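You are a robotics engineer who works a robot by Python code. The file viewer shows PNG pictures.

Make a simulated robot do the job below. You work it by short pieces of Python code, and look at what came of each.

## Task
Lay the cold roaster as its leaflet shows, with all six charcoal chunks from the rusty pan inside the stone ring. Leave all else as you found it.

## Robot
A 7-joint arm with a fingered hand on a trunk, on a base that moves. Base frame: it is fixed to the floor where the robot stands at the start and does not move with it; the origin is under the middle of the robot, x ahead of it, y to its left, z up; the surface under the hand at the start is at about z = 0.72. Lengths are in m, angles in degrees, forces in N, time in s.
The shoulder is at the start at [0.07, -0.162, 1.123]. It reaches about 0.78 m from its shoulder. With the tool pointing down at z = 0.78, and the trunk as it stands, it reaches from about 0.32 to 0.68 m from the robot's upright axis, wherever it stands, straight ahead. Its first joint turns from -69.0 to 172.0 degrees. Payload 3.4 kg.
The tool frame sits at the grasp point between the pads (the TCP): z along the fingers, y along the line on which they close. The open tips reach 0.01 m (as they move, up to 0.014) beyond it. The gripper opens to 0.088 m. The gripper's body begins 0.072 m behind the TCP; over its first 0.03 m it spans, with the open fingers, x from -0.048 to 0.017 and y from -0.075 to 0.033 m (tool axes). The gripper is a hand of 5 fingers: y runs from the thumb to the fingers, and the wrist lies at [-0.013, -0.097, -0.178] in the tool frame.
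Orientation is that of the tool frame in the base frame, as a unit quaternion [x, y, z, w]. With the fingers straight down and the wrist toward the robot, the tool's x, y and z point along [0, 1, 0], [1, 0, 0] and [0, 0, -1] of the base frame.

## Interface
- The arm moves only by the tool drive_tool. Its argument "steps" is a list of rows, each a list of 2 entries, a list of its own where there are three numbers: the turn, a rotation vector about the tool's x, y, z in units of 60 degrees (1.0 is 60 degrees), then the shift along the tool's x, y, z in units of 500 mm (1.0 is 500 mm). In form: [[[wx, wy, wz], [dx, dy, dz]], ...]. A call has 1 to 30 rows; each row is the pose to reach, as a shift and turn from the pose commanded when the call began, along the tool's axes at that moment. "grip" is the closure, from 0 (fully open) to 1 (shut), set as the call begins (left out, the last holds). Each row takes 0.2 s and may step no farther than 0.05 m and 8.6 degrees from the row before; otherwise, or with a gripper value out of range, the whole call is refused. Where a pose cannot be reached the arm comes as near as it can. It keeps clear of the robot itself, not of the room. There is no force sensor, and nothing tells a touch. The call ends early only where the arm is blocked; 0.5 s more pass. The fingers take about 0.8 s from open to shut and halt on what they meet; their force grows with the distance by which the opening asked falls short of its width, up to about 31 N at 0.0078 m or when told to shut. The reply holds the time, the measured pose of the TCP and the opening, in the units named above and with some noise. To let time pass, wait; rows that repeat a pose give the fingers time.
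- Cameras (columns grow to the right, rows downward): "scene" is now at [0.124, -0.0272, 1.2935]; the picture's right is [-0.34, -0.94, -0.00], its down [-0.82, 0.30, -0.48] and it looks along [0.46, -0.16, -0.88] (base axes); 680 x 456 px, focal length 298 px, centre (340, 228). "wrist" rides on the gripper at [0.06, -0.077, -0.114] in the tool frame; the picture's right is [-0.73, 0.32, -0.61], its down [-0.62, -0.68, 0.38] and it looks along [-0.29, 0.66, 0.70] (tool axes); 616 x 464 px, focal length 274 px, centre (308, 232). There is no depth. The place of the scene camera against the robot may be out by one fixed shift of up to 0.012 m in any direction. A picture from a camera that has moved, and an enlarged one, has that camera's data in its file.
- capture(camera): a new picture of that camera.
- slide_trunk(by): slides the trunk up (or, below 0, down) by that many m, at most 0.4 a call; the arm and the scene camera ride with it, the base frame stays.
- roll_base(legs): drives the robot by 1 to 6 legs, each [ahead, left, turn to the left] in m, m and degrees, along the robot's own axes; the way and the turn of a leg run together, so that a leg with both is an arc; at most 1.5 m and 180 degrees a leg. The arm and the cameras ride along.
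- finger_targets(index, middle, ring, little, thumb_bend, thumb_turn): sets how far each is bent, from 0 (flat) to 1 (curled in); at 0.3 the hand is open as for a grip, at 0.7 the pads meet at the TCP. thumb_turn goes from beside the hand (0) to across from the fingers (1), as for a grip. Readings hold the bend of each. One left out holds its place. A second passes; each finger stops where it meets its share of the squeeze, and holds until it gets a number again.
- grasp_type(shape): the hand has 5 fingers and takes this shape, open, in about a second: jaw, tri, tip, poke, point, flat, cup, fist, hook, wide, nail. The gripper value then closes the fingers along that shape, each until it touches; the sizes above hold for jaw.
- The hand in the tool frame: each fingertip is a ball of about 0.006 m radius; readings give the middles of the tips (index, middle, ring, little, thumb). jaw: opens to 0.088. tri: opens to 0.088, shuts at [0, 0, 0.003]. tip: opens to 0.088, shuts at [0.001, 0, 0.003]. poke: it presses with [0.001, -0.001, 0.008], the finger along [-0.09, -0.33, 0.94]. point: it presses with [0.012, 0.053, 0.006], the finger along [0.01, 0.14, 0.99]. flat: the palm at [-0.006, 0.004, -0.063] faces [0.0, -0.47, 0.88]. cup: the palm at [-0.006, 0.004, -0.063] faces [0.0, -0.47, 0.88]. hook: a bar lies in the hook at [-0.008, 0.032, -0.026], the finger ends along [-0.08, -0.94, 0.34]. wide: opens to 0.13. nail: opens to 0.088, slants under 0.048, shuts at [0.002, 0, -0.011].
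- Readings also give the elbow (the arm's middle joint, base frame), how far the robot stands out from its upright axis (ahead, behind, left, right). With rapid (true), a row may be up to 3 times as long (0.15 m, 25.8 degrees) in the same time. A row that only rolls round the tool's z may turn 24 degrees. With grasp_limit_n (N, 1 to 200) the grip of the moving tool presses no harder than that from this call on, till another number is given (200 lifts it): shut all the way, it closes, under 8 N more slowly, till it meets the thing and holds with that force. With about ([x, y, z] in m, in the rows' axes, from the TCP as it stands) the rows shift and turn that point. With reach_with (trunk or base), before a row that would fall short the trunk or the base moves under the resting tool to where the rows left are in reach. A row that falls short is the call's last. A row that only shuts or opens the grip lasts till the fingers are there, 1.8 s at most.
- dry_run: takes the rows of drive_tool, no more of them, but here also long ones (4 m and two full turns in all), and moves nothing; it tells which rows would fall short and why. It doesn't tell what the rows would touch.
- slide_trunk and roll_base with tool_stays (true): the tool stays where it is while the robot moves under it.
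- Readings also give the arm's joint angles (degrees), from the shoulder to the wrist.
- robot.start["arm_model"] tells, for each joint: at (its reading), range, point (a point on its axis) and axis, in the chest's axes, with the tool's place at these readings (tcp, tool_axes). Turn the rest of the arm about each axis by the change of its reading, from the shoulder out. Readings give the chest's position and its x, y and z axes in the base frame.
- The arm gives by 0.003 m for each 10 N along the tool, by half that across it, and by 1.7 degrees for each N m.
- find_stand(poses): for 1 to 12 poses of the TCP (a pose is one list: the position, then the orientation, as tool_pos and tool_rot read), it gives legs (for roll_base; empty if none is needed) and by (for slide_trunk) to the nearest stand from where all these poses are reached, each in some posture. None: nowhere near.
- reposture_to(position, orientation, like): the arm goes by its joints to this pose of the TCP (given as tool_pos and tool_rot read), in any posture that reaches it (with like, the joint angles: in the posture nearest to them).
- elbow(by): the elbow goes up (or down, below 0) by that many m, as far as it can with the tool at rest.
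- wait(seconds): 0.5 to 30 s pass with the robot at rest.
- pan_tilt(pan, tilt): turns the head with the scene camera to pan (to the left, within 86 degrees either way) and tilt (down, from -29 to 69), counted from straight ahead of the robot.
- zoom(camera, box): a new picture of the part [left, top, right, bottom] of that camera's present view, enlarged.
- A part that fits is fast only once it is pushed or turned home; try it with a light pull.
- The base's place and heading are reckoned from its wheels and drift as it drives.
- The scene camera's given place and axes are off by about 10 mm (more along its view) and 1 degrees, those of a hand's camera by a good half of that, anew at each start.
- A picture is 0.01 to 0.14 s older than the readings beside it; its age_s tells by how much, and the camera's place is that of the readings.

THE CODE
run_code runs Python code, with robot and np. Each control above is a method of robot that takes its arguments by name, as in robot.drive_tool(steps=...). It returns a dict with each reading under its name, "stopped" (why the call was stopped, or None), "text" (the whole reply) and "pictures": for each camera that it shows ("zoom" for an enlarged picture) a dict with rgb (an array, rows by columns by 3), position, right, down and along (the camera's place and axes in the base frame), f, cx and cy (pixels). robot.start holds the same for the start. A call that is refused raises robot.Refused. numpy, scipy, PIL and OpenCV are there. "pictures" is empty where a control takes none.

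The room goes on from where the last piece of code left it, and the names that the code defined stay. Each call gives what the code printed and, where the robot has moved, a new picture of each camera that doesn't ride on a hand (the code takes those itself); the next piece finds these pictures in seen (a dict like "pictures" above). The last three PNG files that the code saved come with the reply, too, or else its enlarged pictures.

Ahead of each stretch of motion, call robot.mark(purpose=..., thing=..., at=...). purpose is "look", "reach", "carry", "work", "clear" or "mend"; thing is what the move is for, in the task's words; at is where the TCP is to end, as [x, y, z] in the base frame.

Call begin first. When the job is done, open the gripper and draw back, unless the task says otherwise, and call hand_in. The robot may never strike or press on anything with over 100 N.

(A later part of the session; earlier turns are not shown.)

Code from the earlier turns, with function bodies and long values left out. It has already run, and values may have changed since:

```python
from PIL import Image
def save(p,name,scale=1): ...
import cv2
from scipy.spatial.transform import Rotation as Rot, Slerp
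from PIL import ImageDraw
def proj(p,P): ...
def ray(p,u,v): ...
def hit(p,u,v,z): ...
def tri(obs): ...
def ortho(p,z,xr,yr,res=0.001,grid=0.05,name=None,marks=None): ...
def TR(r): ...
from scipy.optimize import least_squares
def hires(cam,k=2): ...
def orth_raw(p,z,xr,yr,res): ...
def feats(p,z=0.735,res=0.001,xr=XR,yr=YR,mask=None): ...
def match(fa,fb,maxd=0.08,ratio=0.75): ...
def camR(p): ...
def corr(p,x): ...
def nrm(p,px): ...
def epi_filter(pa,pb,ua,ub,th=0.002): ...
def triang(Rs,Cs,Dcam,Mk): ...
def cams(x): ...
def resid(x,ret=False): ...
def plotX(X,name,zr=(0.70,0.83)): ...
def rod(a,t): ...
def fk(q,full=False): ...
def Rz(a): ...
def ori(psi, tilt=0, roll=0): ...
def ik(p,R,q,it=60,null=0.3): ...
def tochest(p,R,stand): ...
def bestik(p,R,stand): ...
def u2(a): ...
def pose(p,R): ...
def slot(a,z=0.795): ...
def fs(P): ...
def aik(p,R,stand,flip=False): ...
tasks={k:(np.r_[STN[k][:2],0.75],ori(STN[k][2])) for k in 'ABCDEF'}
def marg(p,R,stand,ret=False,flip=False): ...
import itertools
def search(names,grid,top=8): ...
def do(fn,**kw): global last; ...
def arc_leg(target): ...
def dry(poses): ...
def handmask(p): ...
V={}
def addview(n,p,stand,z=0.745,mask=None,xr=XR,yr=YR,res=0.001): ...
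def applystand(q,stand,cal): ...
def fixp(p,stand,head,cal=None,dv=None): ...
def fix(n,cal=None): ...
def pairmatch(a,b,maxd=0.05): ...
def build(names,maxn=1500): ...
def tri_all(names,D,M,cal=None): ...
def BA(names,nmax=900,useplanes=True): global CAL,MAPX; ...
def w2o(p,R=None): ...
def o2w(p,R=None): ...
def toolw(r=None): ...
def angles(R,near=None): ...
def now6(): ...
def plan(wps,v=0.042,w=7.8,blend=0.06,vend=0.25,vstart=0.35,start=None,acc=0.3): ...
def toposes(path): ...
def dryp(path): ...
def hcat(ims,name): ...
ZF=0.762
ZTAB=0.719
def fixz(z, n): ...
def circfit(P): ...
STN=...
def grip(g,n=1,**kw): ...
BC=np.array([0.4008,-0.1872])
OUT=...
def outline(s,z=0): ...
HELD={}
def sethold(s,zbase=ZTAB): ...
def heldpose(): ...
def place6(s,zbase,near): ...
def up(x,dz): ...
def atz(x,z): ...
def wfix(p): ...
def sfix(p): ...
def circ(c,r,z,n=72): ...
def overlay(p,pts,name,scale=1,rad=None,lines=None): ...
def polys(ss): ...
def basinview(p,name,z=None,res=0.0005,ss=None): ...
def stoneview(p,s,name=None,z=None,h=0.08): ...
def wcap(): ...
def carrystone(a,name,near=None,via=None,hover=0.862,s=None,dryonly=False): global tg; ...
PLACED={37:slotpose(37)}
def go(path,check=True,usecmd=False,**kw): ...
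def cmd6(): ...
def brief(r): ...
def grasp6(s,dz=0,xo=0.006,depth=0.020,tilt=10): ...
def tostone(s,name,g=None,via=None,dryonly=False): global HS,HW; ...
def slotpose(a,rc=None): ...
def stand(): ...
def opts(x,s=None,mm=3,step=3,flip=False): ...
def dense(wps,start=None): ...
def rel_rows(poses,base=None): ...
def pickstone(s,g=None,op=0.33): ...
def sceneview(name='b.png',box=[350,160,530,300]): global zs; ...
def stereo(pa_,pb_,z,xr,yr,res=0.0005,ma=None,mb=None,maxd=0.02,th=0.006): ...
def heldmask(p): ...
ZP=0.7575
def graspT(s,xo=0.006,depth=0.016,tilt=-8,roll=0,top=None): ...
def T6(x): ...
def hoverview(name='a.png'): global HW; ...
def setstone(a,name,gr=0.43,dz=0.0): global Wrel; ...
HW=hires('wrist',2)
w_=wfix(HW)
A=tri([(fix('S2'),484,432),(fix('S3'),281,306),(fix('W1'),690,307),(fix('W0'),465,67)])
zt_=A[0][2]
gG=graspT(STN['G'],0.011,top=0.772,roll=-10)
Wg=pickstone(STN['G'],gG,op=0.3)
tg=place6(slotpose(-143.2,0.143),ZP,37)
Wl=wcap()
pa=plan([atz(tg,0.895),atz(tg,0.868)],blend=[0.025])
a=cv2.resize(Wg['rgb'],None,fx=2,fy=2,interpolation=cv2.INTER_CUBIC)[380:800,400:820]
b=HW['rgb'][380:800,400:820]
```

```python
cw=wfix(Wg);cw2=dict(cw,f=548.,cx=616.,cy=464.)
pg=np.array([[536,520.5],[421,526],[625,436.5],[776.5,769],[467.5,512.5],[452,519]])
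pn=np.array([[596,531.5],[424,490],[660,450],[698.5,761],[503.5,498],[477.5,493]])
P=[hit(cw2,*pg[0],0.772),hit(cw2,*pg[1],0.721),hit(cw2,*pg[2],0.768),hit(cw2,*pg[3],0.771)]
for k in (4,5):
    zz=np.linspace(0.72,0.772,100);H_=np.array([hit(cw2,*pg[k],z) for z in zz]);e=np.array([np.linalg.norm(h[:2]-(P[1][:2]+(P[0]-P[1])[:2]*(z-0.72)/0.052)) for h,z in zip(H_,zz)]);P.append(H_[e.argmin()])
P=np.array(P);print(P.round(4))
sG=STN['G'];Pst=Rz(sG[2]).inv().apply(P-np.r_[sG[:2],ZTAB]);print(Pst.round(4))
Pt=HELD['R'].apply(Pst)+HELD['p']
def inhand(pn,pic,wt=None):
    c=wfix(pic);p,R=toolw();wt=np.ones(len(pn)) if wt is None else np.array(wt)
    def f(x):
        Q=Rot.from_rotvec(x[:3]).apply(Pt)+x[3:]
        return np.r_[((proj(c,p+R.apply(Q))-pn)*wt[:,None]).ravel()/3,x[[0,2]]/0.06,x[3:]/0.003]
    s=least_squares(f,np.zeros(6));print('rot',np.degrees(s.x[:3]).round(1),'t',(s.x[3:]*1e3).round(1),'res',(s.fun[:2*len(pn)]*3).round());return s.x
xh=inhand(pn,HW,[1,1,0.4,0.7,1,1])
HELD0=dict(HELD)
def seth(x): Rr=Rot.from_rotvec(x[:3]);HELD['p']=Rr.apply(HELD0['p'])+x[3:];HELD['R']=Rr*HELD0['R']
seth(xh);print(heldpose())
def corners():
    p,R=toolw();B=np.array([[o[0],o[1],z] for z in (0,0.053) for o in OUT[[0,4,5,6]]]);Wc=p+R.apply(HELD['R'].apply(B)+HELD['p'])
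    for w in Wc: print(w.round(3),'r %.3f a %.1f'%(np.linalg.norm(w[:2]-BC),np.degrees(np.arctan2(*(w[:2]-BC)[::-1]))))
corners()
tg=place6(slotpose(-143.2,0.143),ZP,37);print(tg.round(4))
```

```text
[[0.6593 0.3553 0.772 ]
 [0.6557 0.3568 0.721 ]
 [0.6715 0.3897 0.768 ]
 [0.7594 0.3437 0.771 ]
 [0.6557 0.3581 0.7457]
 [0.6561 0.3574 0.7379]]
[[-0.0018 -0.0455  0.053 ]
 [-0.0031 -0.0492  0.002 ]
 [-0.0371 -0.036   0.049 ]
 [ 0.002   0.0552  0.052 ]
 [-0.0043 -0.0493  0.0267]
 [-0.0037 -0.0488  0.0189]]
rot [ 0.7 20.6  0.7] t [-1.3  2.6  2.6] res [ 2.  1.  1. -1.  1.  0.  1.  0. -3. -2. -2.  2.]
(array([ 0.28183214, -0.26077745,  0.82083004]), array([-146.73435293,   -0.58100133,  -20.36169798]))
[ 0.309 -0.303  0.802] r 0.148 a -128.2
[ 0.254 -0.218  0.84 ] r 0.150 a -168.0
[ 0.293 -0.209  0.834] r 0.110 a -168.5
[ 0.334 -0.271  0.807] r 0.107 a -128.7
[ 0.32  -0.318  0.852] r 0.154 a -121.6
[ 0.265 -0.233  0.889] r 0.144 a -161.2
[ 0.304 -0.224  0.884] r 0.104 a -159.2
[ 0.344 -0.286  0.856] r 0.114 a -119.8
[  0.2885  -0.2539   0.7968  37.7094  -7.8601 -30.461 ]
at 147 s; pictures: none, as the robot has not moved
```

```python
A8=-143.0;un=np.r_[u2(A8),0];ut=np.r_[u2(A8-90),0]   # ut: toward the seventh stone
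Bc=np.array([[o[0],o[1],z] for z in (0,0.052) for o in ([0,-0.050],[0,0.055],[-0.037,-0.036],[-0.037,0.040])])
def cornersat(x6,creep=0,x=None):
    x=xh if x is None else x
    Rr=Rot.from_euler('y',creep,degrees=True);Q=Rr.apply(Rot.from_rotvec(x[:3]).apply(HELD0['R'].apply(Bc)+HELD0['p'])+x[3:])
    Wc=x6[:3]+ori(*x6[3:]).apply(Q);d=Wc-np.r_[BC,0];return np.c_[d@un,d@ut,Wc[:,2]]
def clr(c):  # clearance to the neighbours' end faces (radial planes at +-23.8 deg)
    a=np.radians(23.8);return c[:,0]*np.sin(a)-abs(c[:,1])*np.cos(a)
n=now6();print(n);c=cornersat(n);print(np.c_[c,clr(c)].round(4))
x1=np.array([0.289,-0.2535,0.822,37.5,-8,-29])
for cr in (0,4,8):
    c=cornersat(x1,cr);print(cr);print(np.c_[c,clr(c)].round(4))
print(dryp(np.array([x1,atz(x1,0.8)])))
```

```text
[ 0.29357399 -0.25392341  0.8624     36.87076188 -7.63006468 -9.90314208]
[[ 1.361e-01  5.960e-02  8.382e-01  4.000e-04]
 [ 1.428e-01 -3.860e-02  8.017e-01  2.230e-02]
 [ 1.000e-01  4.410e-02  8.330e-01  0.000e+00]
 [ 1.050e-01 -2.700e-02  8.065e-01  1.770e-02]
 [ 1.367e-01  4.150e-02  8.870e-01  1.720e-02]
 [ 1.435e-01 -5.670e-02  8.504e-01  6.000e-03]
 [ 1.007e-01  2.600e-02  8.817e-01  1.690e-02]
 [ 1.056e-01 -4.510e-02  8.553e-01  1.400e-03]]
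0
[[ 0.1421  0.0516  0.7836  0.0101]
 [ 0.1432 -0.0534  0.781   0.009 ]
 [ 0.1052  0.0372  0.7832  0.0084]
 [ 0.106  -0.0388  0.7812  0.0073]
 [ 0.1419  0.0503  0.8356  0.0113]
 [ 0.143  -0.0547  0.833   0.0077]
 [ 0.1051  0.0359  0.8351  0.0095]
 [ 0.1059 -0.0401  0.8332  0.0061]]
4
[[ 0.1417  0.0543  0.7863  0.0075]
 [ 0.1439 -0.0502  0.7764  0.0121]
 [ 0.105   0.0396  0.7848  0.0061]
 [ 0.1066 -0.036   0.7776  0.01  ]
 [ 0.1416  0.0494  0.8381  0.0119]
 [ 0.1437 -0.0551  0.8282  0.0076]
 [ 0.1049  0.0347  0.8366  0.0106]
 [ 0.1064 -0.0409  0.8294  0.0055]]
8
[[ 0.1413  0.0568  0.7892  0.0051]
 [ 0.1445 -0.0468  0.7721  0.0155]
 [ 0.1048  0.0419  0.7866  0.004 ]
 [ 0.1071 -0.0331  0.7743  0.0129]
 [ 0.1412  0.0483  0.8405  0.0128]
 [ 0.1444 -0.0552  0.8234  0.0077]
 [ 0.1047  0.0334  0.8379  0.0117]
 [ 0.107  -0.0415  0.8256  0.0052]]
every row is in reach
at 147 s; pictures: scene
```

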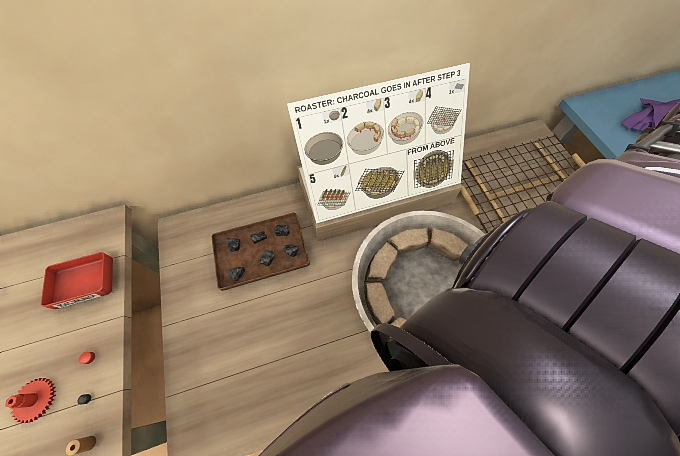

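```python
xa=x1.copy();xa[2]=0.852;xa[5]=-26
pa=plan([xa,atz(x1,0.818)],v=0.02,w=7,blend=0.008,vend=0.2,vstart=0.6);print(len(pa))
robot.mark(purpose='carry',thing='eighth stone',at=[float(v) for v in atz(x1,0.803)[:3]])
go(pa,grip=1.0,grasp_limit_n=200)
HW=hires('wrist',2)
n=now6();c=wfix(HW)
L=[circ(BC,0.158,ZF)]+[outline(s,0.811) for s in PLACED.values()]
p,R=toolw();overlay(c,p+R.apply(Rot.from_rotvec(xh[:3]).apply(Pt)+xh[3:]),'a.png',lines=L)
Image.fromarray(HW['rgb'][380:800,400:820]).resize((840,840)).save('b.png')
```

```text
7
t 149.1 stopped None w 0.0357 bend [0.49, 0.49, 0.5, 0.57, 0.55, 1.0] q [-18, 66, -97, 93, -66, -72, 111] chest [0.1807, 0.1158, 1.3575] 
   world [ 0.2874 -0.2534  0.8166] [ 37.6  -8.  -28.6] err [-1.6  0.1 -1.4  0.1  0.   0.4]
at 149 s; pictures: scene, a.png, b.png
```

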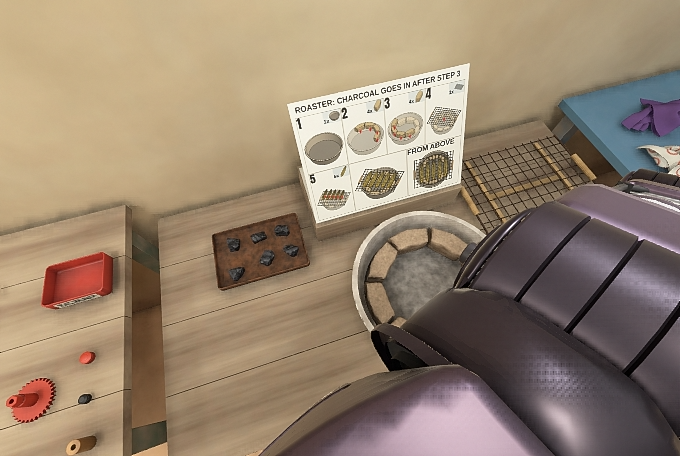

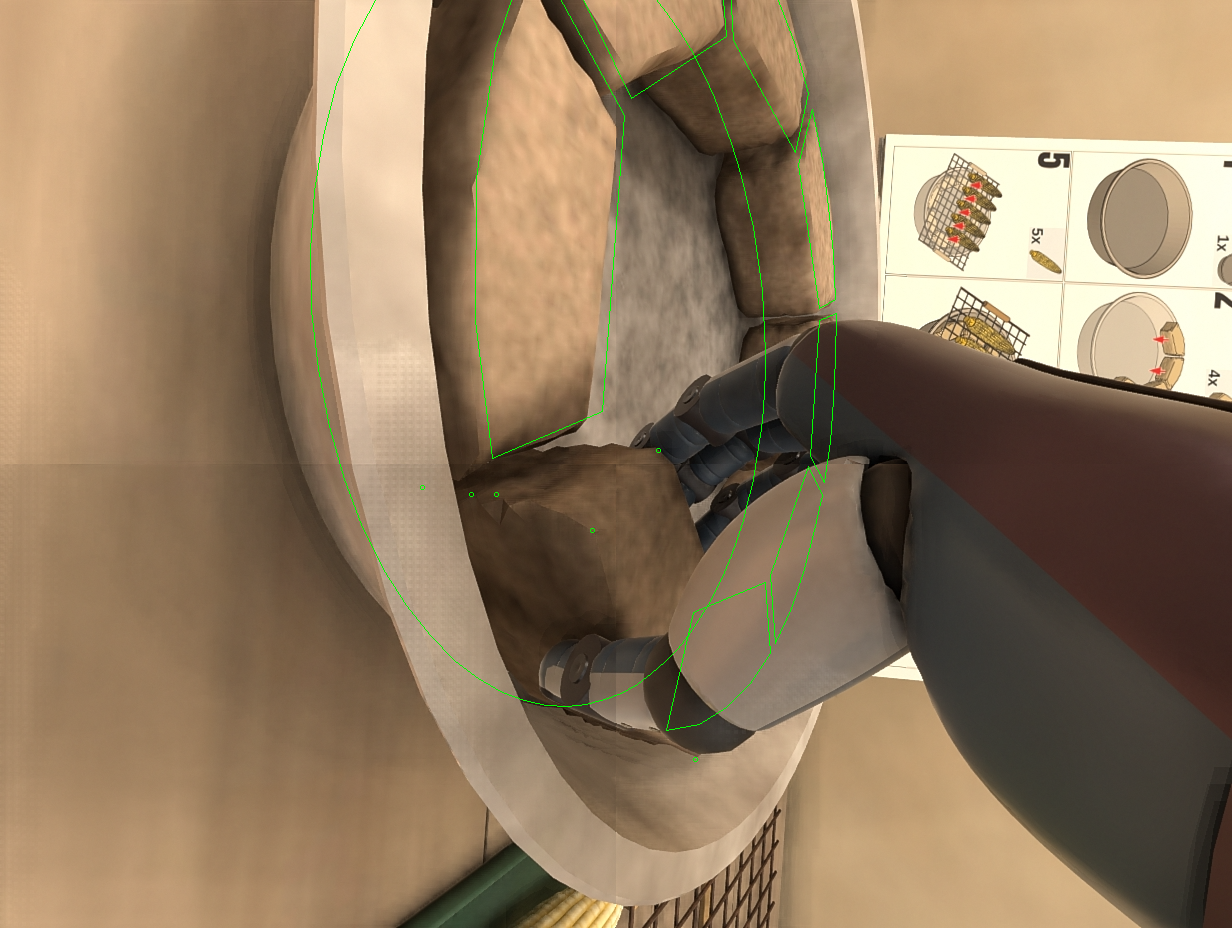

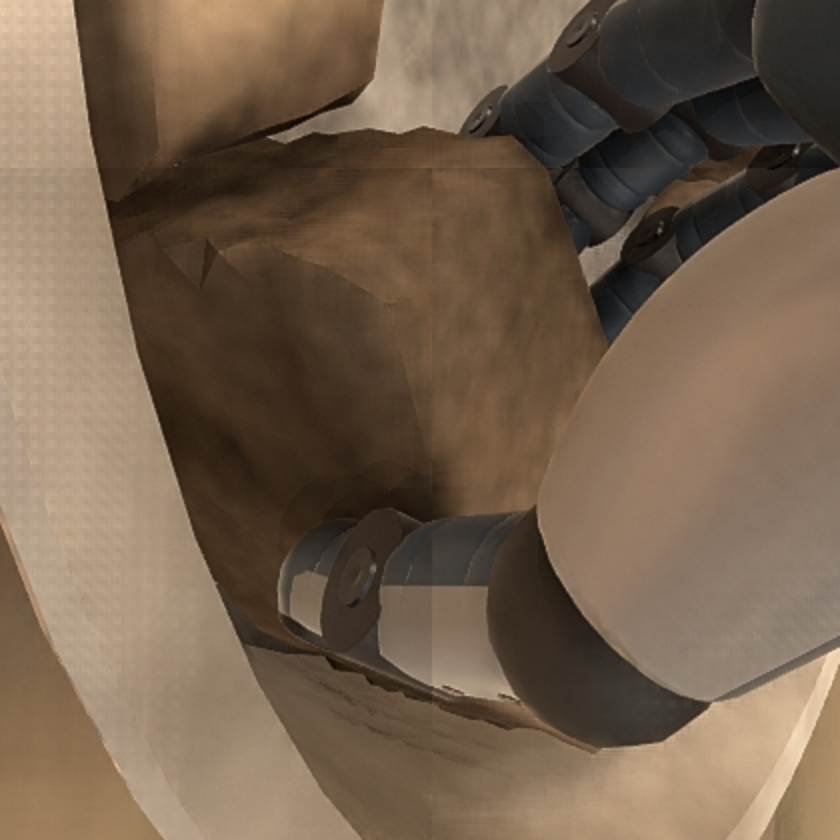

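```python
tg=np.array([0.2885,-0.2535,0.8005,37.6,-8,-26.5]);c=cornersat(tg);print(np.c_[c,clr(c)].round(4))
setstone(-143,'eighth stone',gr=0.46,dz=0)
```

```text
[[ 0.1423  0.0536  0.7638  0.0084]
 [ 0.1439 -0.0512  0.7566  0.0113]
 [ 0.1055  0.0391  0.7627  0.0068]
 [ 0.1067 -0.0367  0.7575  0.0094]
 [ 0.1422  0.05    0.8156  0.0116]
 [ 0.1437 -0.0547  0.8085  0.0079]
 [ 0.1054  0.0355  0.8145  0.01  ]
 [ 0.1065 -0.0403  0.8094  0.0061]]
t 149.9 stopped None w 0.0357 bend [0.49, 0.49, 0.5, 0.57, 0.55, 1.0] q [-17, 64, -96, 89, -67, -68, 114] chest [0.1807, 0.1158, 1.3575] 
   world [ 0.2895 -0.2547  0.8017] [ 37.6  -7.9 -26.9] err [ 1.  -1.2  1.2 -0.   0.1 -0.4]
t 151.0 stopped None w 0.0489 bend [0.48, 0.48, 0.48, 0.49, 0.5, 1.0] q [-17, 64, -96, 88, -67, -68, 114] chest [0.1796, 0.1159, 1.358] 
   tips [[0.0045, 0.0298, 0.0034], [-0.0076, 0.0314, 0.0028], [-0.0244, 0.0306, -0.0002], [-0.0352, 0.0327, -0.0098], [-0.0003, -0.0318, 0.0024]]
at 151 s; pictures: scene, b.png
```

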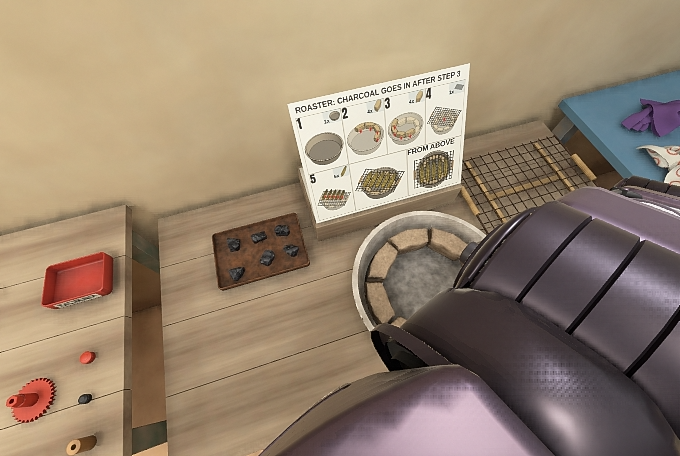

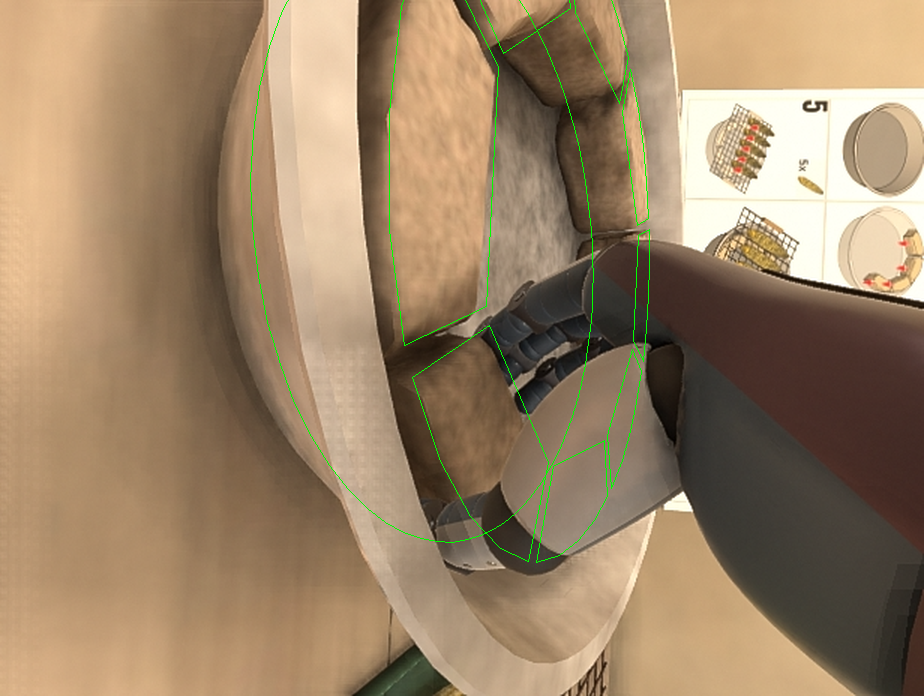

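```python
xr=(0.62,0.82);yr=(0.04,0.30)
Xc=np.concatenate([stereo(fix(a),fix(b),z,xr,yr,0.0004,ma=handmask(V[a]['p']),mb=handmask(V[b]['p']) if b[0]=='W' else None,maxd=0.03,th=0.002) for a,b in (('W9','W2'),('W9','S7'),('W9','W0'),('W2','S7')) for z in (0.725,0.745)])
print(len(Xc),np.histogram(Xc[:,2],bins=np.arange(0.714,0.765,0.003)))
for nme,z,f in (('W9',0.74,'a.png'),('S7',0.74,'b.png')):
    im=ortho(fix(nme),z,xr,yr,0.00025,grid=0.02);d=ImageDraw.Draw(im)
    if nme=='S7':
      for q in Xc[Xc[:,2]>0.74]: d.text(((yr[1]-q[1])/0.00025,(xr[1]-q[0])/0.00025),'%d'%(q[2]*1000-700),fill=(0,255,0))
    im.save(f)
```

```text
2587 (array([  0,  17,  51, 916, 503, 120,  79,  70,  54, 106, 100, 129, 178,
       215,  33,   3,   1]), array([0.714, 0.717, 0.72 , 0.723, 0.726, 0.729, 0.732, 0.735, 0.738,
       0.741, 0.744, 0.747, 0.75 , 0.753, 0.756, 0.759, 0.762, 0.765]))
at 151 s; pictures: a.png, b.png
```

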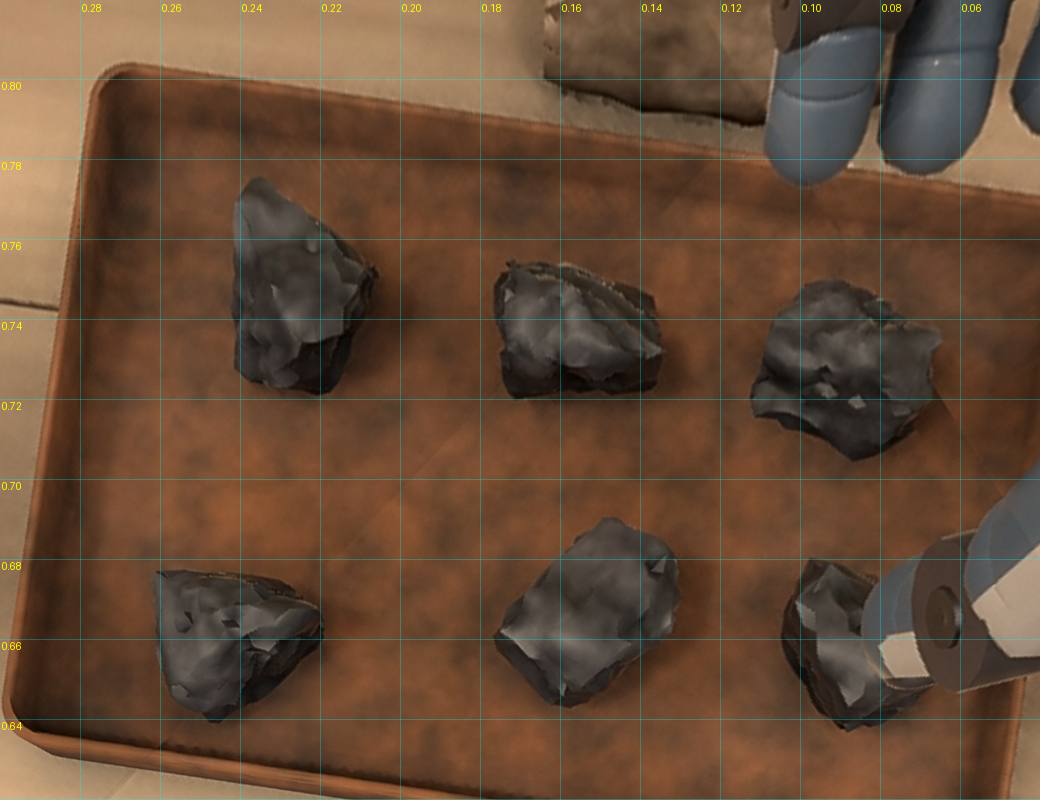

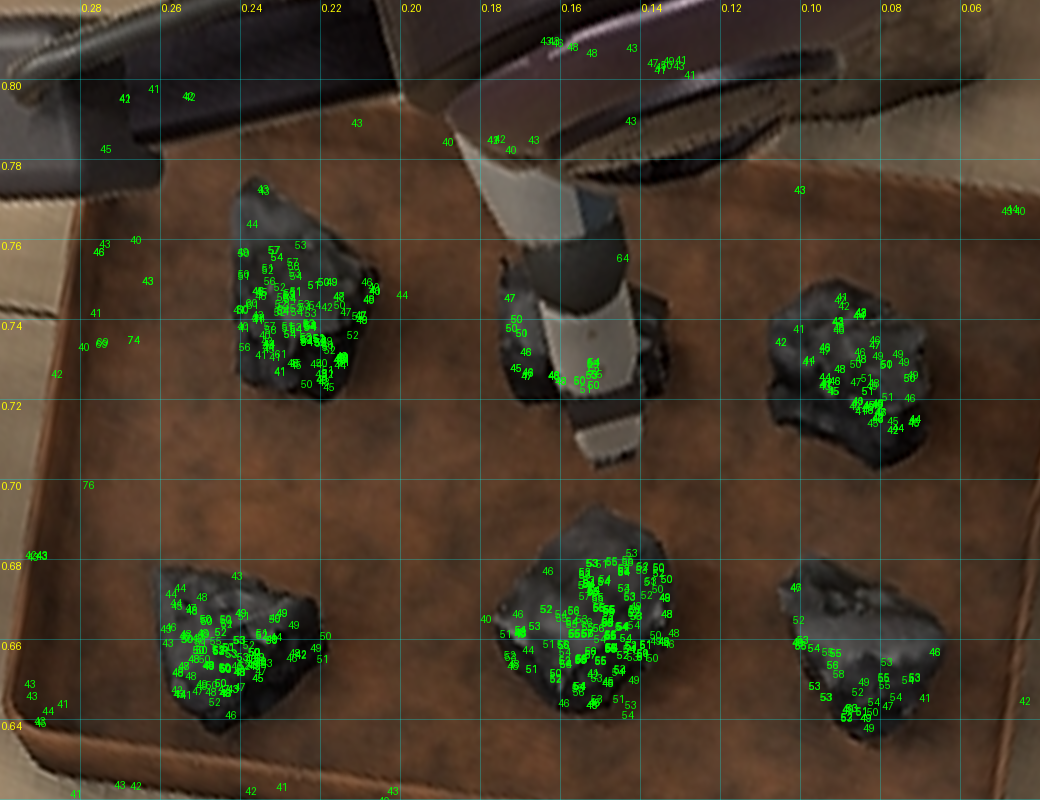

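```python
KK=dict(K6=(0.657,0.087,100,0.032),K5=(0.666,0.153,50,0.033),K4=(0.660,0.243,-3,0.035),K3=(0.728,0.089,-22,0.036),K2=(0.737,0.156,-6,0.029),K1=(0.746,0.226,85,0.033))
def graspK(k,z=0.7395,roll=-8,tilt=0):
    x,y,psi,w=k;return np.r_[np.array([x,y])+0.003*u2(psi+90),z,psi,tilt,roll]
S2_=(0.182,0.117,14.9)
for cz in (1.15,1.2,1.24,1.28,1.32):
    s=(*S2_,cz)
    print(cz,[(round(marg(*w2o(*T6(graspK(k))),s)),round(marg(*w2o(*T6(atz(graspK(k),0.84))),s))) for k in KK.values()],
      [(psi,round(marg(*w2o(np.r_[BC,0.775],ori(psi,0,-8)),s)),round(marg(*w2o(np.r_[BC,0.87],ori(psi,0,-8)),s))) for psi in (-30,0,30,60,90,120)])
ortho(fix('W2'),0.74,(0.62,0.70),(0.04,0.13),0.0002,grid=0.02,name='a.png')
```

```text
1.15 [(49, 39), (37, 27), (11, 12), (13, 9), (17, 14), (48, 45)] [(-30, -99, -99), (0, -12, -99), (30, -90, -99), (60, -90, -90), (90, -90, -90), (120, -90, -90)]
1.2 [(51, 44), (41, 33), (13, 11), (15, 11), (20, 15), (34, 48)] [(-30, 8, -99), (0, 13, -99), (30, -7, -90), (60, -12, -90), (90, -9, -90), (120, 6, -90)]
1.24 [(51, 48), (46, 36), (16, 11), (18, 13), (23, 17), (12, 49)] [(-30, 16, -99), (0, 18, -15), (30, 28, -90), (60, 18, -90), (90, 10, -90), (120, 14, -90)]
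1.28 [(48, 50), (51, 39), (20, 13), (23, 14), (28, 19), (-99, 44)] [(-30, 19, 5), (0, 24, -3), (30, 36, -13), (60, 36, -90), (90, 17, -90), (120, 25, -90)]
1.32 [(26, 51), (49, 43), (8, 15), (13, 17), (0, 22), (-99, 23)] [(-30, 21, 14), (0, 29, 16), (30, 40, 25), (60, 33, -2), (90, 23, 6), (120, 28, 10)]
at 151 s; pictures: a.png
```

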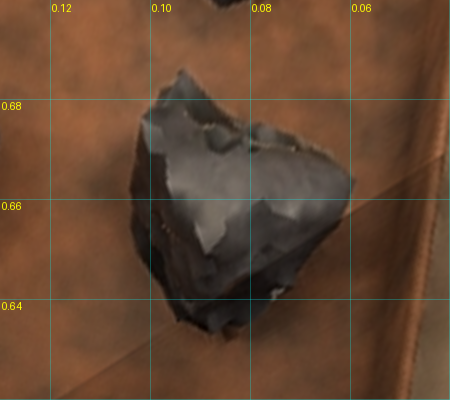

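```python
KK=dict(K6=(0.659,0.084,-25,0.038),K5=(0.666,0.153,50,0.033),K4=(0.660,0.243,-3,0.035),K3=(0.728,0.089,-22,0.036),K2=(0.737,0.156,-6,0.029),K1=(0.746,0.226,85,0.033))
for k,v in KK.items():
    g=graspK(v,roll=-18 if k=='K1' else -8,tilt=8);tasks[k]=T6(g);tasks[k+'u']=T6(atz(g,0.82))
for psi in (0,30,60):
    tasks['p%d'%psi]=(np.r_[BC,0.775],ori(psi,8,-8));tasks['p%du'%psi]=(np.r_[BC,0.87],ori(psi,8,-8))
grid=[s for s in itertools.product([0.06,0.1,0.14,0.18],[0.0,0.04,0.08,0.12,0.16],[0,10,20,30],[1.2,1.24,1.28,1.32])]
search(['K1','K4','K4u','K2','K3u','K6u','p30','p30u'],grid,12)
print([round(marg(*tasks[k],(*S2_,1.3))) for k in ['K1','K4','K4u','K2','K3u','K6u','p30','p30u']])
```

```text
['K1', 'K4', 'K4u', 'K2', 'K3u', 'K6u', 'p30', 'p30u']
(0.18, 0.16, 30, 1.32) [ 9. 25. 18. 34. 21. 18. 13.  7.]
(0.18, 0.04, 30, 1.28) [13. 15.  9. 24. 12.  7. 19.  4.]
(0.18, 0.12, 30, 1.32) [ 4. 23. 16. 32. 19. 15. 21.  9.]
(0.18, 0.08, 30, 1.28) [24. 17. 10. 25. 14.  9. 18.  3.]
(0.18, 0.0, 30, 1.24) [25. 13.  8. 18.  6.  2. 16.  2.]
(0.18, 0.08, 20, 1.28) [ 5. 16.  9. 24. 13.  9. 26.  1.]
(0.18, 0.0, 20, 1.24) [ 2.  2.  8. 14.  8.  3. 20.  0.]
(0.18, 0.12, 30, 1.28) [33. 20. 12. 28. 15. 11. 17. -0.]
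(0.18, 0.16, 30, 1.28) [38. 22. 14. 30. 17. 13. 15. -1.]
(0.18, 0.04, 30, 1.24) [40. 12.  6. 20.  8.  4. 13. -2.]
(0.18, 0.08, 10, 1.24) [  8.  11.   8.  21.  10.   4.  27. -12.]
(0.18, 0.04, 20, 1.24) [ 18.  12.   9.  19.   8.   3.  23. -13.]
[-99, 18, 13, 18, 16, 12, 32, 22]
at 151 s; pictures: none, as the robot has not moved
```

```python
n=cmd6();n1=n.copy();n1[:2]+=0.0015*u2(37);n1[2]+=0.015
gK=graspK(KK['K1'],roll=-14,tilt=3)
print([round(marg(*w2o(*T6(gK)),(*S2_,cz))) for cz in (1.2,1.22,1.24,1.26)])
pa=plan([n1,[0.295,-0.245,0.885,37.6,-6,-18],[0.33,-0.215,0.90,40,-4,-12]],blend=[0.005,0.03],start=n,vend=0.5)
print(len(pa),dryp(pa))
robot.mark(purpose='clear',thing='eighth stone',at=[0.33,-0.215,0.90])
go(pa,usecmd=True)
HW=hires('wrist',2);save(HW,'a.png');basinview(wfix(HW),'b.png',z=0.811,res=0.0004)
```

```text
[46, 36, 24, 12]
5 every row is in reach
t 152.5 stopped None w 0.0484 bend [0.48, 0.48, 0.48, 0.49, 0.47, 1.0] q [-15, 87, -94, 115, -75, -57, 120] chest [0.1799, 0.1158, 1.358] 
   world [ 0.3316 -0.2147  0.9003] [ 40.   -4.2 -12.5] err [ 1.6  0.3  0.3 -0.  -0.2 -0.5]
at 153 s; pictures: scene, a.png, b.png
```

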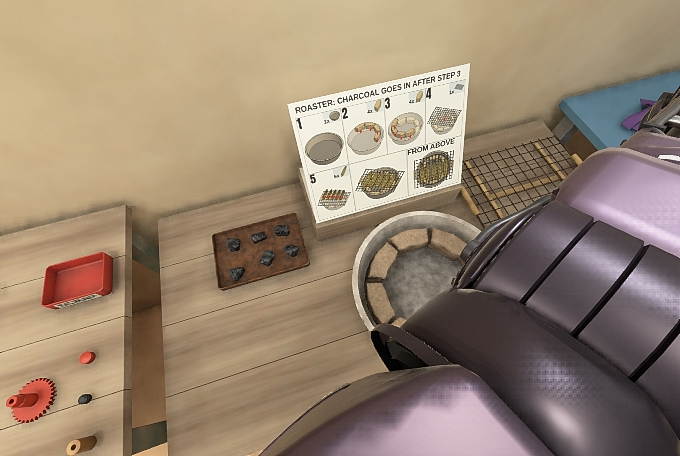

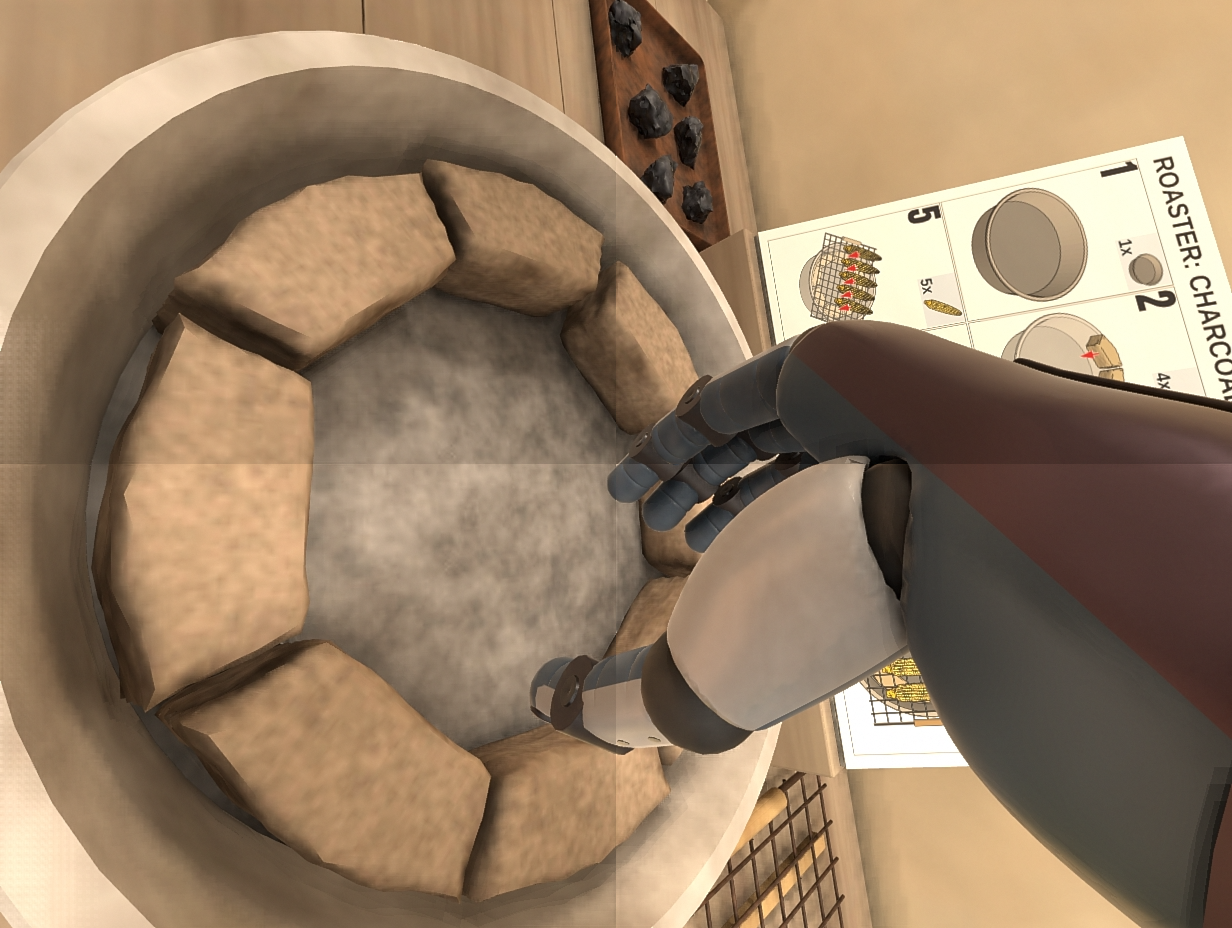

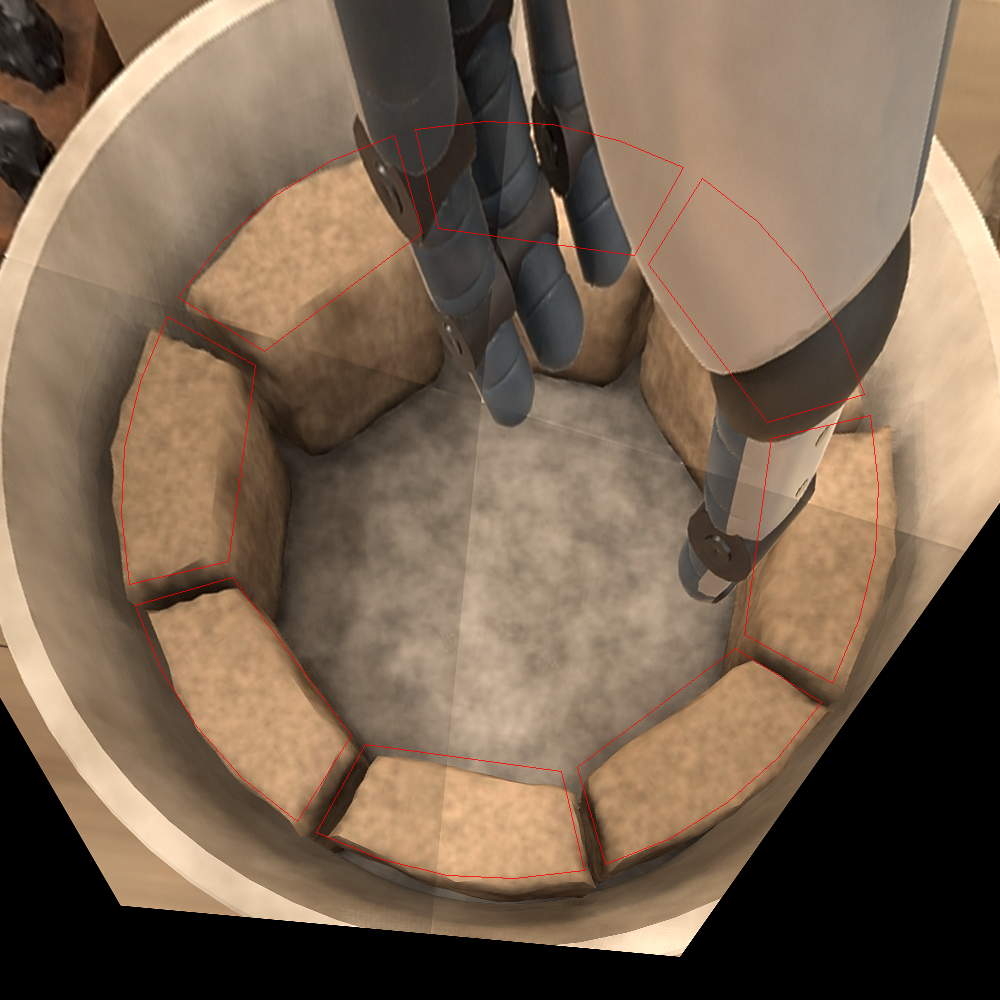

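```python
pa=plan([[0.55,0.10,0.92,65,0,-12],atz(gK,0.79+0.125)],blend=0.15,vstart=0.6)
print(len(pa),dryp(pa))
robot.mark(purpose='reach',thing='first charcoal chunk',at=[float(a) for a in gK[:3]])
go(pa,grip=0.40)
do('slide_trunk',by=-0.125);print(now6(),dryp(np.array([gK])))
def chunkview(k,name='a.png'):
    global HW
    HW=hires('wrist',2);x,y,psi,w=k;c=np.array([x,y]);h=0.06
    return ortho(wfix(HW),0.742,(x-h,x+h),(y-h,y+h),0.0002,grid=0.02,name=name,marks=[[c-w/2*u2(psi),c+w/2*u2(psi)],[c]])
chunkview(KK['K1']);save(HW,'b.png')
```

```text
17 every row is in reach
t 157.0 stopped None w 0.0543 bend [0.46, 0.46, 0.46, 0.46, 0.45, 1.0] q [68, 24, -111, 64, 102, -14, -45] chest [0.1831, 0.1171, 1.3575] 
   world [0.742  0.2272 0.9173] [ 84.8   2.9 -13.9] err [-1.1  0.9  2.3 -0.2 -0.1  0.1]
t 159.2 stopped None w 0.0543 bend [0.46, 0.46, 0.46, 0.46, 0.45, 1.0] q [68, 24, -110, 64, 102, -14, -45] chest [0.1826, 0.1183, 1.2323] 
[  0.7415672    0.22546261   0.7921      84.80100898   2.88574668
 -13.8939361 ] every row is in reach
at 159 s; pictures: scene, a.png, b.png
```

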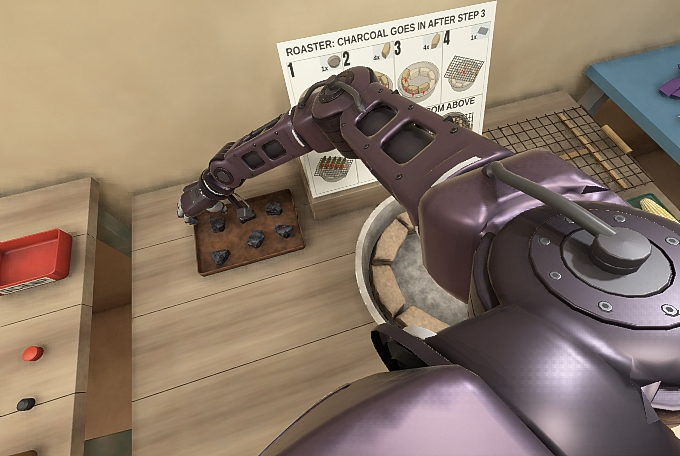

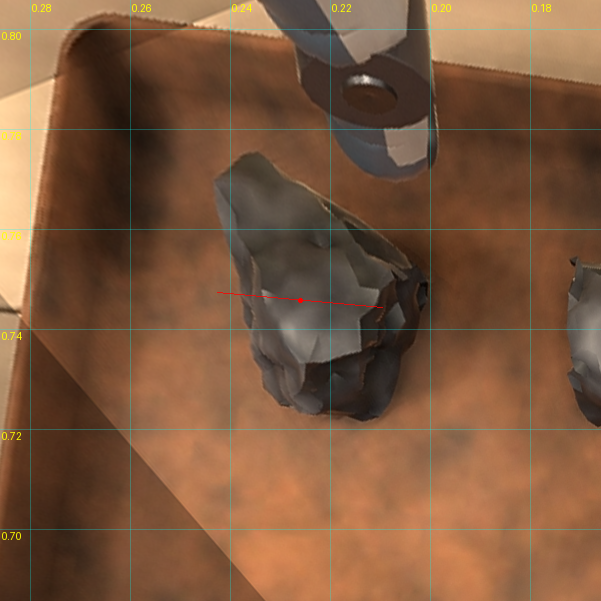

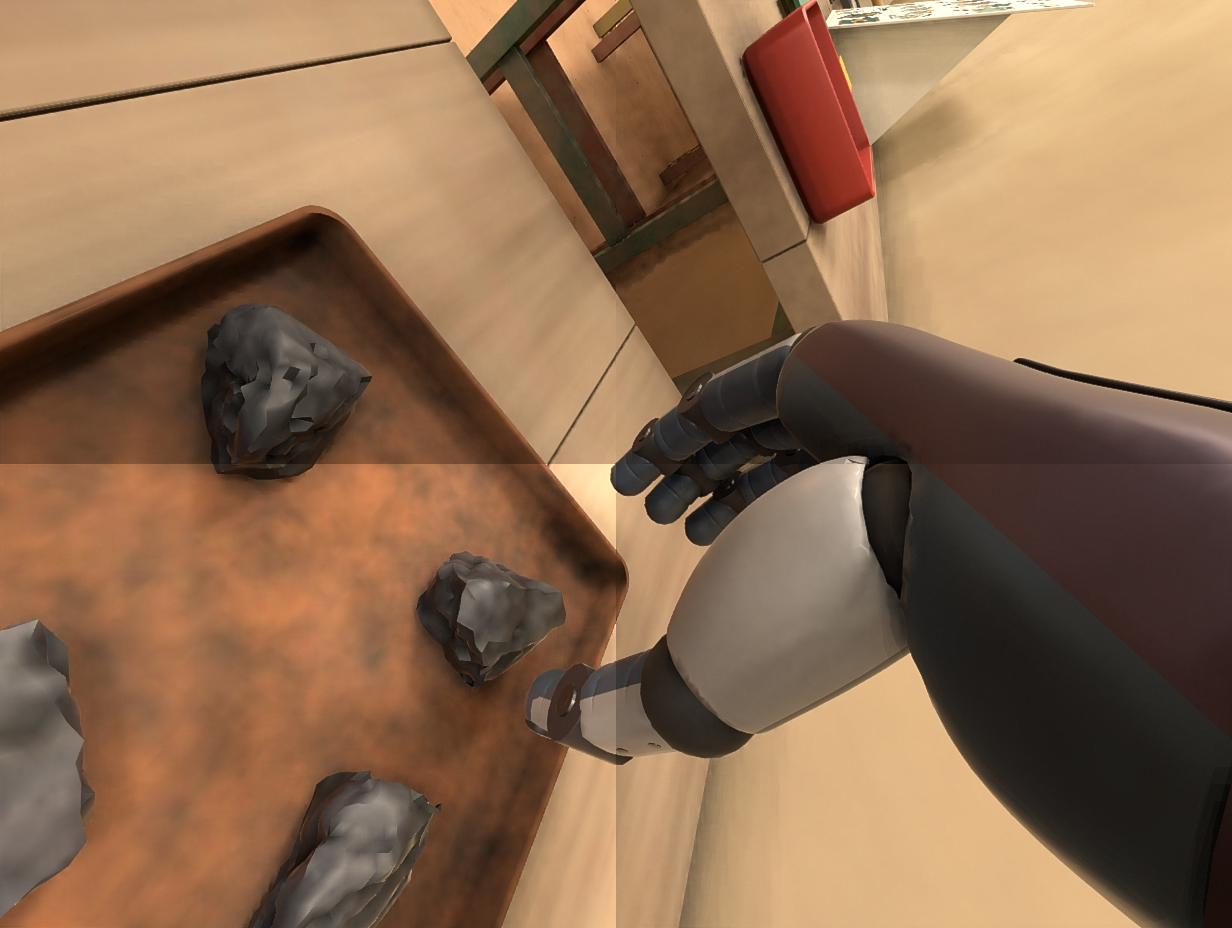

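```python
KK['K1']=(0.7435,0.2215,90,0.033);gK=graspK(KK['K1'],roll=-14,tilt=3)
def pickchunk(g):
    go(plan([up(g,0.025),g],v=0.022,vend=0.2,vstart=0.25,blend=0.015))
    r=grip(1.0,n=2,grasp_limit_n=10)
    assert r['grip_width']>0.015
    return wcap()
Wg=pickchunk(gK)
PSP=30
def spot(a,b,z=0.7745,psi=PSP,tilt=3,roll=-8): return np.r_[BC+a*u2(PSP)+b*u2(PSP+90),z,psi,tilt,roll]
SPOTS=[(-0.038,-0.03),(-0.038,0.012),(-0.038,0.056),(0.026,-0.032),(0.026,0.012),(0.026,0.056)]
tg=spot(-0.038,-0.036,roll=-14)
robot.mark(purpose='carry',thing='first charcoal chunk',at=[float(v) for v in tg[:3]])
do('slide_trunk',by=0.075);Wl=wcap();hcat([Image.fromarray(Wg['rgb']),Image.fromarray(Wl['rgb'])],'a.png')
pa=plan([[0.58,0.04,0.885,55,3,-14],atz(tg,0.875),tg],blend=[0.1,0.04],vend=0.12);print(len(pa),dryp(pa))
```

```text
t 160.8 stopped None w 0.0543 bend [0.46, 0.46, 0.46, 0.46, 0.45, 1.0] q [54, 18, -89, 45, 114, -26, -81] chest [0.1827, 0.1183, 1.2322] 
   world [0.7404 0.222  0.7378] [ 90.3   3.3 -14. ] err [-0.1  0.5 -1.7  0.3  0.3 -0. ]
t 162.5 stopped None w 0.0249 bend [0.61, 0.58, 0.62, 0.65, 0.56, 1.0] q [54, 18, -89, 45, 114, -26, -81] chest [0.1825, 0.1181, 1.2323] 
   tips [[0.0044, 0.0158, 0.0028], [-0.0093, 0.0194, 0.0038], [-0.0227, 0.015, 0.0009], [-0.0359, 0.0137, -0.0102], [0.0015, -0.0224, 0.0037]]
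t 163.9 stopped None w 0.0242 bend [0.62, 0.58, 0.62, 0.66, 0.56, 1.0] q [54, 18, -90, 46, 115, -26, -81] chest [0.1822, 0.1186, 1.3057] 
20 every row is in reach
at 164 s; pictures: scene, a.png
```

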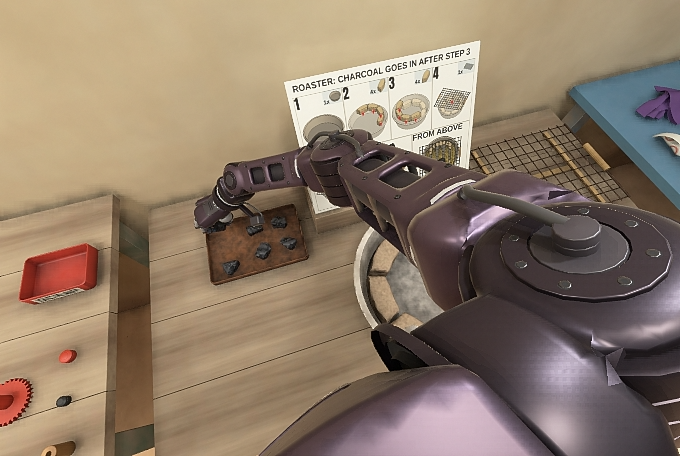

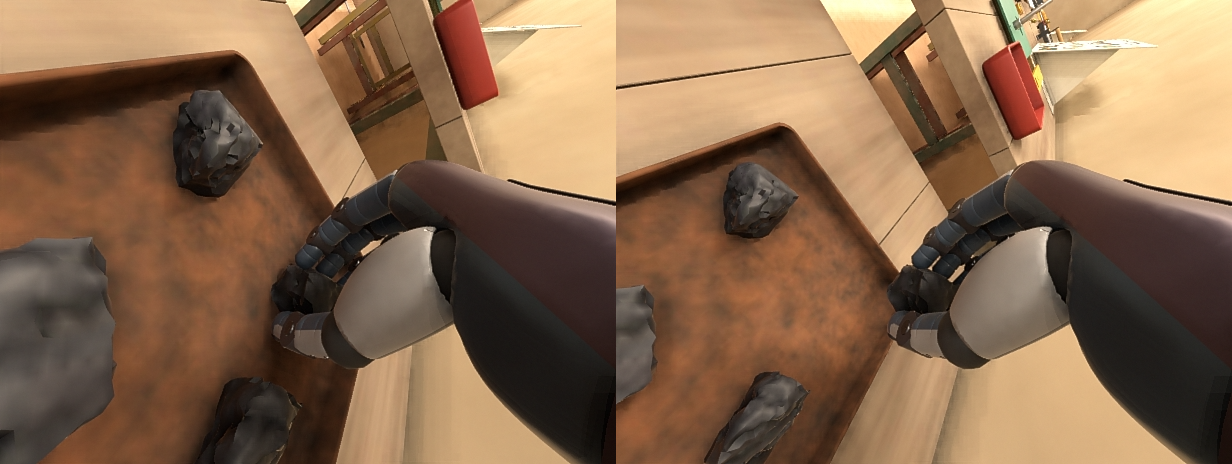

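```python
def gfor(w): return float(np.clip(1-(w-0.002)/0.087,0,1))
def dropchunk(name,tg,via,extra=0.016):
    n=now6()
    wp=([atz(n,0.80)] if n[2]<0.78 else [])+[via,atz(tg,0.875),tg]
    pa=plan(wp,blend=([0.03] if n[2]<0.78 else [])+[0.1,0.04],vend=0.12)
    robot.mark(purpose='carry',thing=name,at=[float(v) for v in tg[:3]])
    r=go(pa);assert r['grip_width']>0.012
    robot.mark(purpose='clear',thing=name,at=[float(v) for v in atz(tg,0.87)[:3]])
    grip(gfor(r['grip_width']+extra));save(wcap(),'b.png',1.3)
def tochunk(k,name,via,g=None):
    n=cmd6();g=graspK(k,tilt=3) if g is None else g
    pa=plan([atz(n,0.875),via,atz(g,0.79)],blend=[0.035,0.1],start=n)
    t=dryp(np.r_[pa,[g]]);print(len(pa),t)
    if 'short' in t: return False
    robot.mark(purpose='reach',thing=name,at=[float(a) for a in g[:3]])
    go(pa,usecmd=True,check=False);chunkview(k);return True
def pickchunk(g,w=0.034):
    go(plan([up(g,0.022),g],v=0.018,vend=0.2,vstart=0.2,blend=0.015),grip=gfor(w+0.02))
    r=grip(1.0,n=2,grasp_limit_n=10)
    assert r['grip_width']>0.015
    return wcap()
dropchunk('first charcoal chunk',tg,[0.58,0.04,0.885,55,3,-14])
tochunk(KK['K6'],'second charcoal chunk',[0.58,0.03,0.875,-5,3,-8])
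```

```text
t 168.7 stopped None w 0.0242 bend [0.63, 0.59, 0.62, 0.66, 0.56, 1.0] q [-29, 73, -68, 94, -78, -51, 134] chest [0.18, 0.1146, 1.307] 
   world [ 0.3835 -0.2352  0.7768] [ 30.2   3.5 -14.1] err [-2.4  2.2  2.3  0.2  0.5 -0.1]
t 170.4 stopped None w 0.0387 bend [0.53, 0.53, 0.52, 0.52, 0.53, 1.0] q [-29, 73, -68, 94, -78, -51, 134] chest [0.1804, 0.1146, 1.3069] 
   tips [[0.0054, 0.0247, 0.0026], [-0.0107, 0.0253, 0.0033], [-0.0246, 0.0263, -0.0003], [-0.0356, 0.0275, -0.0101], [-0.0004, -0.0253, 0.0038]]
16 every row is in reach
t 174.1 stopped None w 0.0387 bend [0.53, 0.53, 0.52, 0.52, 0.53, 1.0] q [8, 2, -21, 80, -34, -75, 64] chest [0.1811, 0.1186, 1.3059] 
   world [0.6613 0.0878 0.7893] [-25.    2.8  -8.2] err [ 1.   1.1 -0.7  0.  -0.2 -0.2]
at 174 s; pictures: scene, b.png, a.png
```

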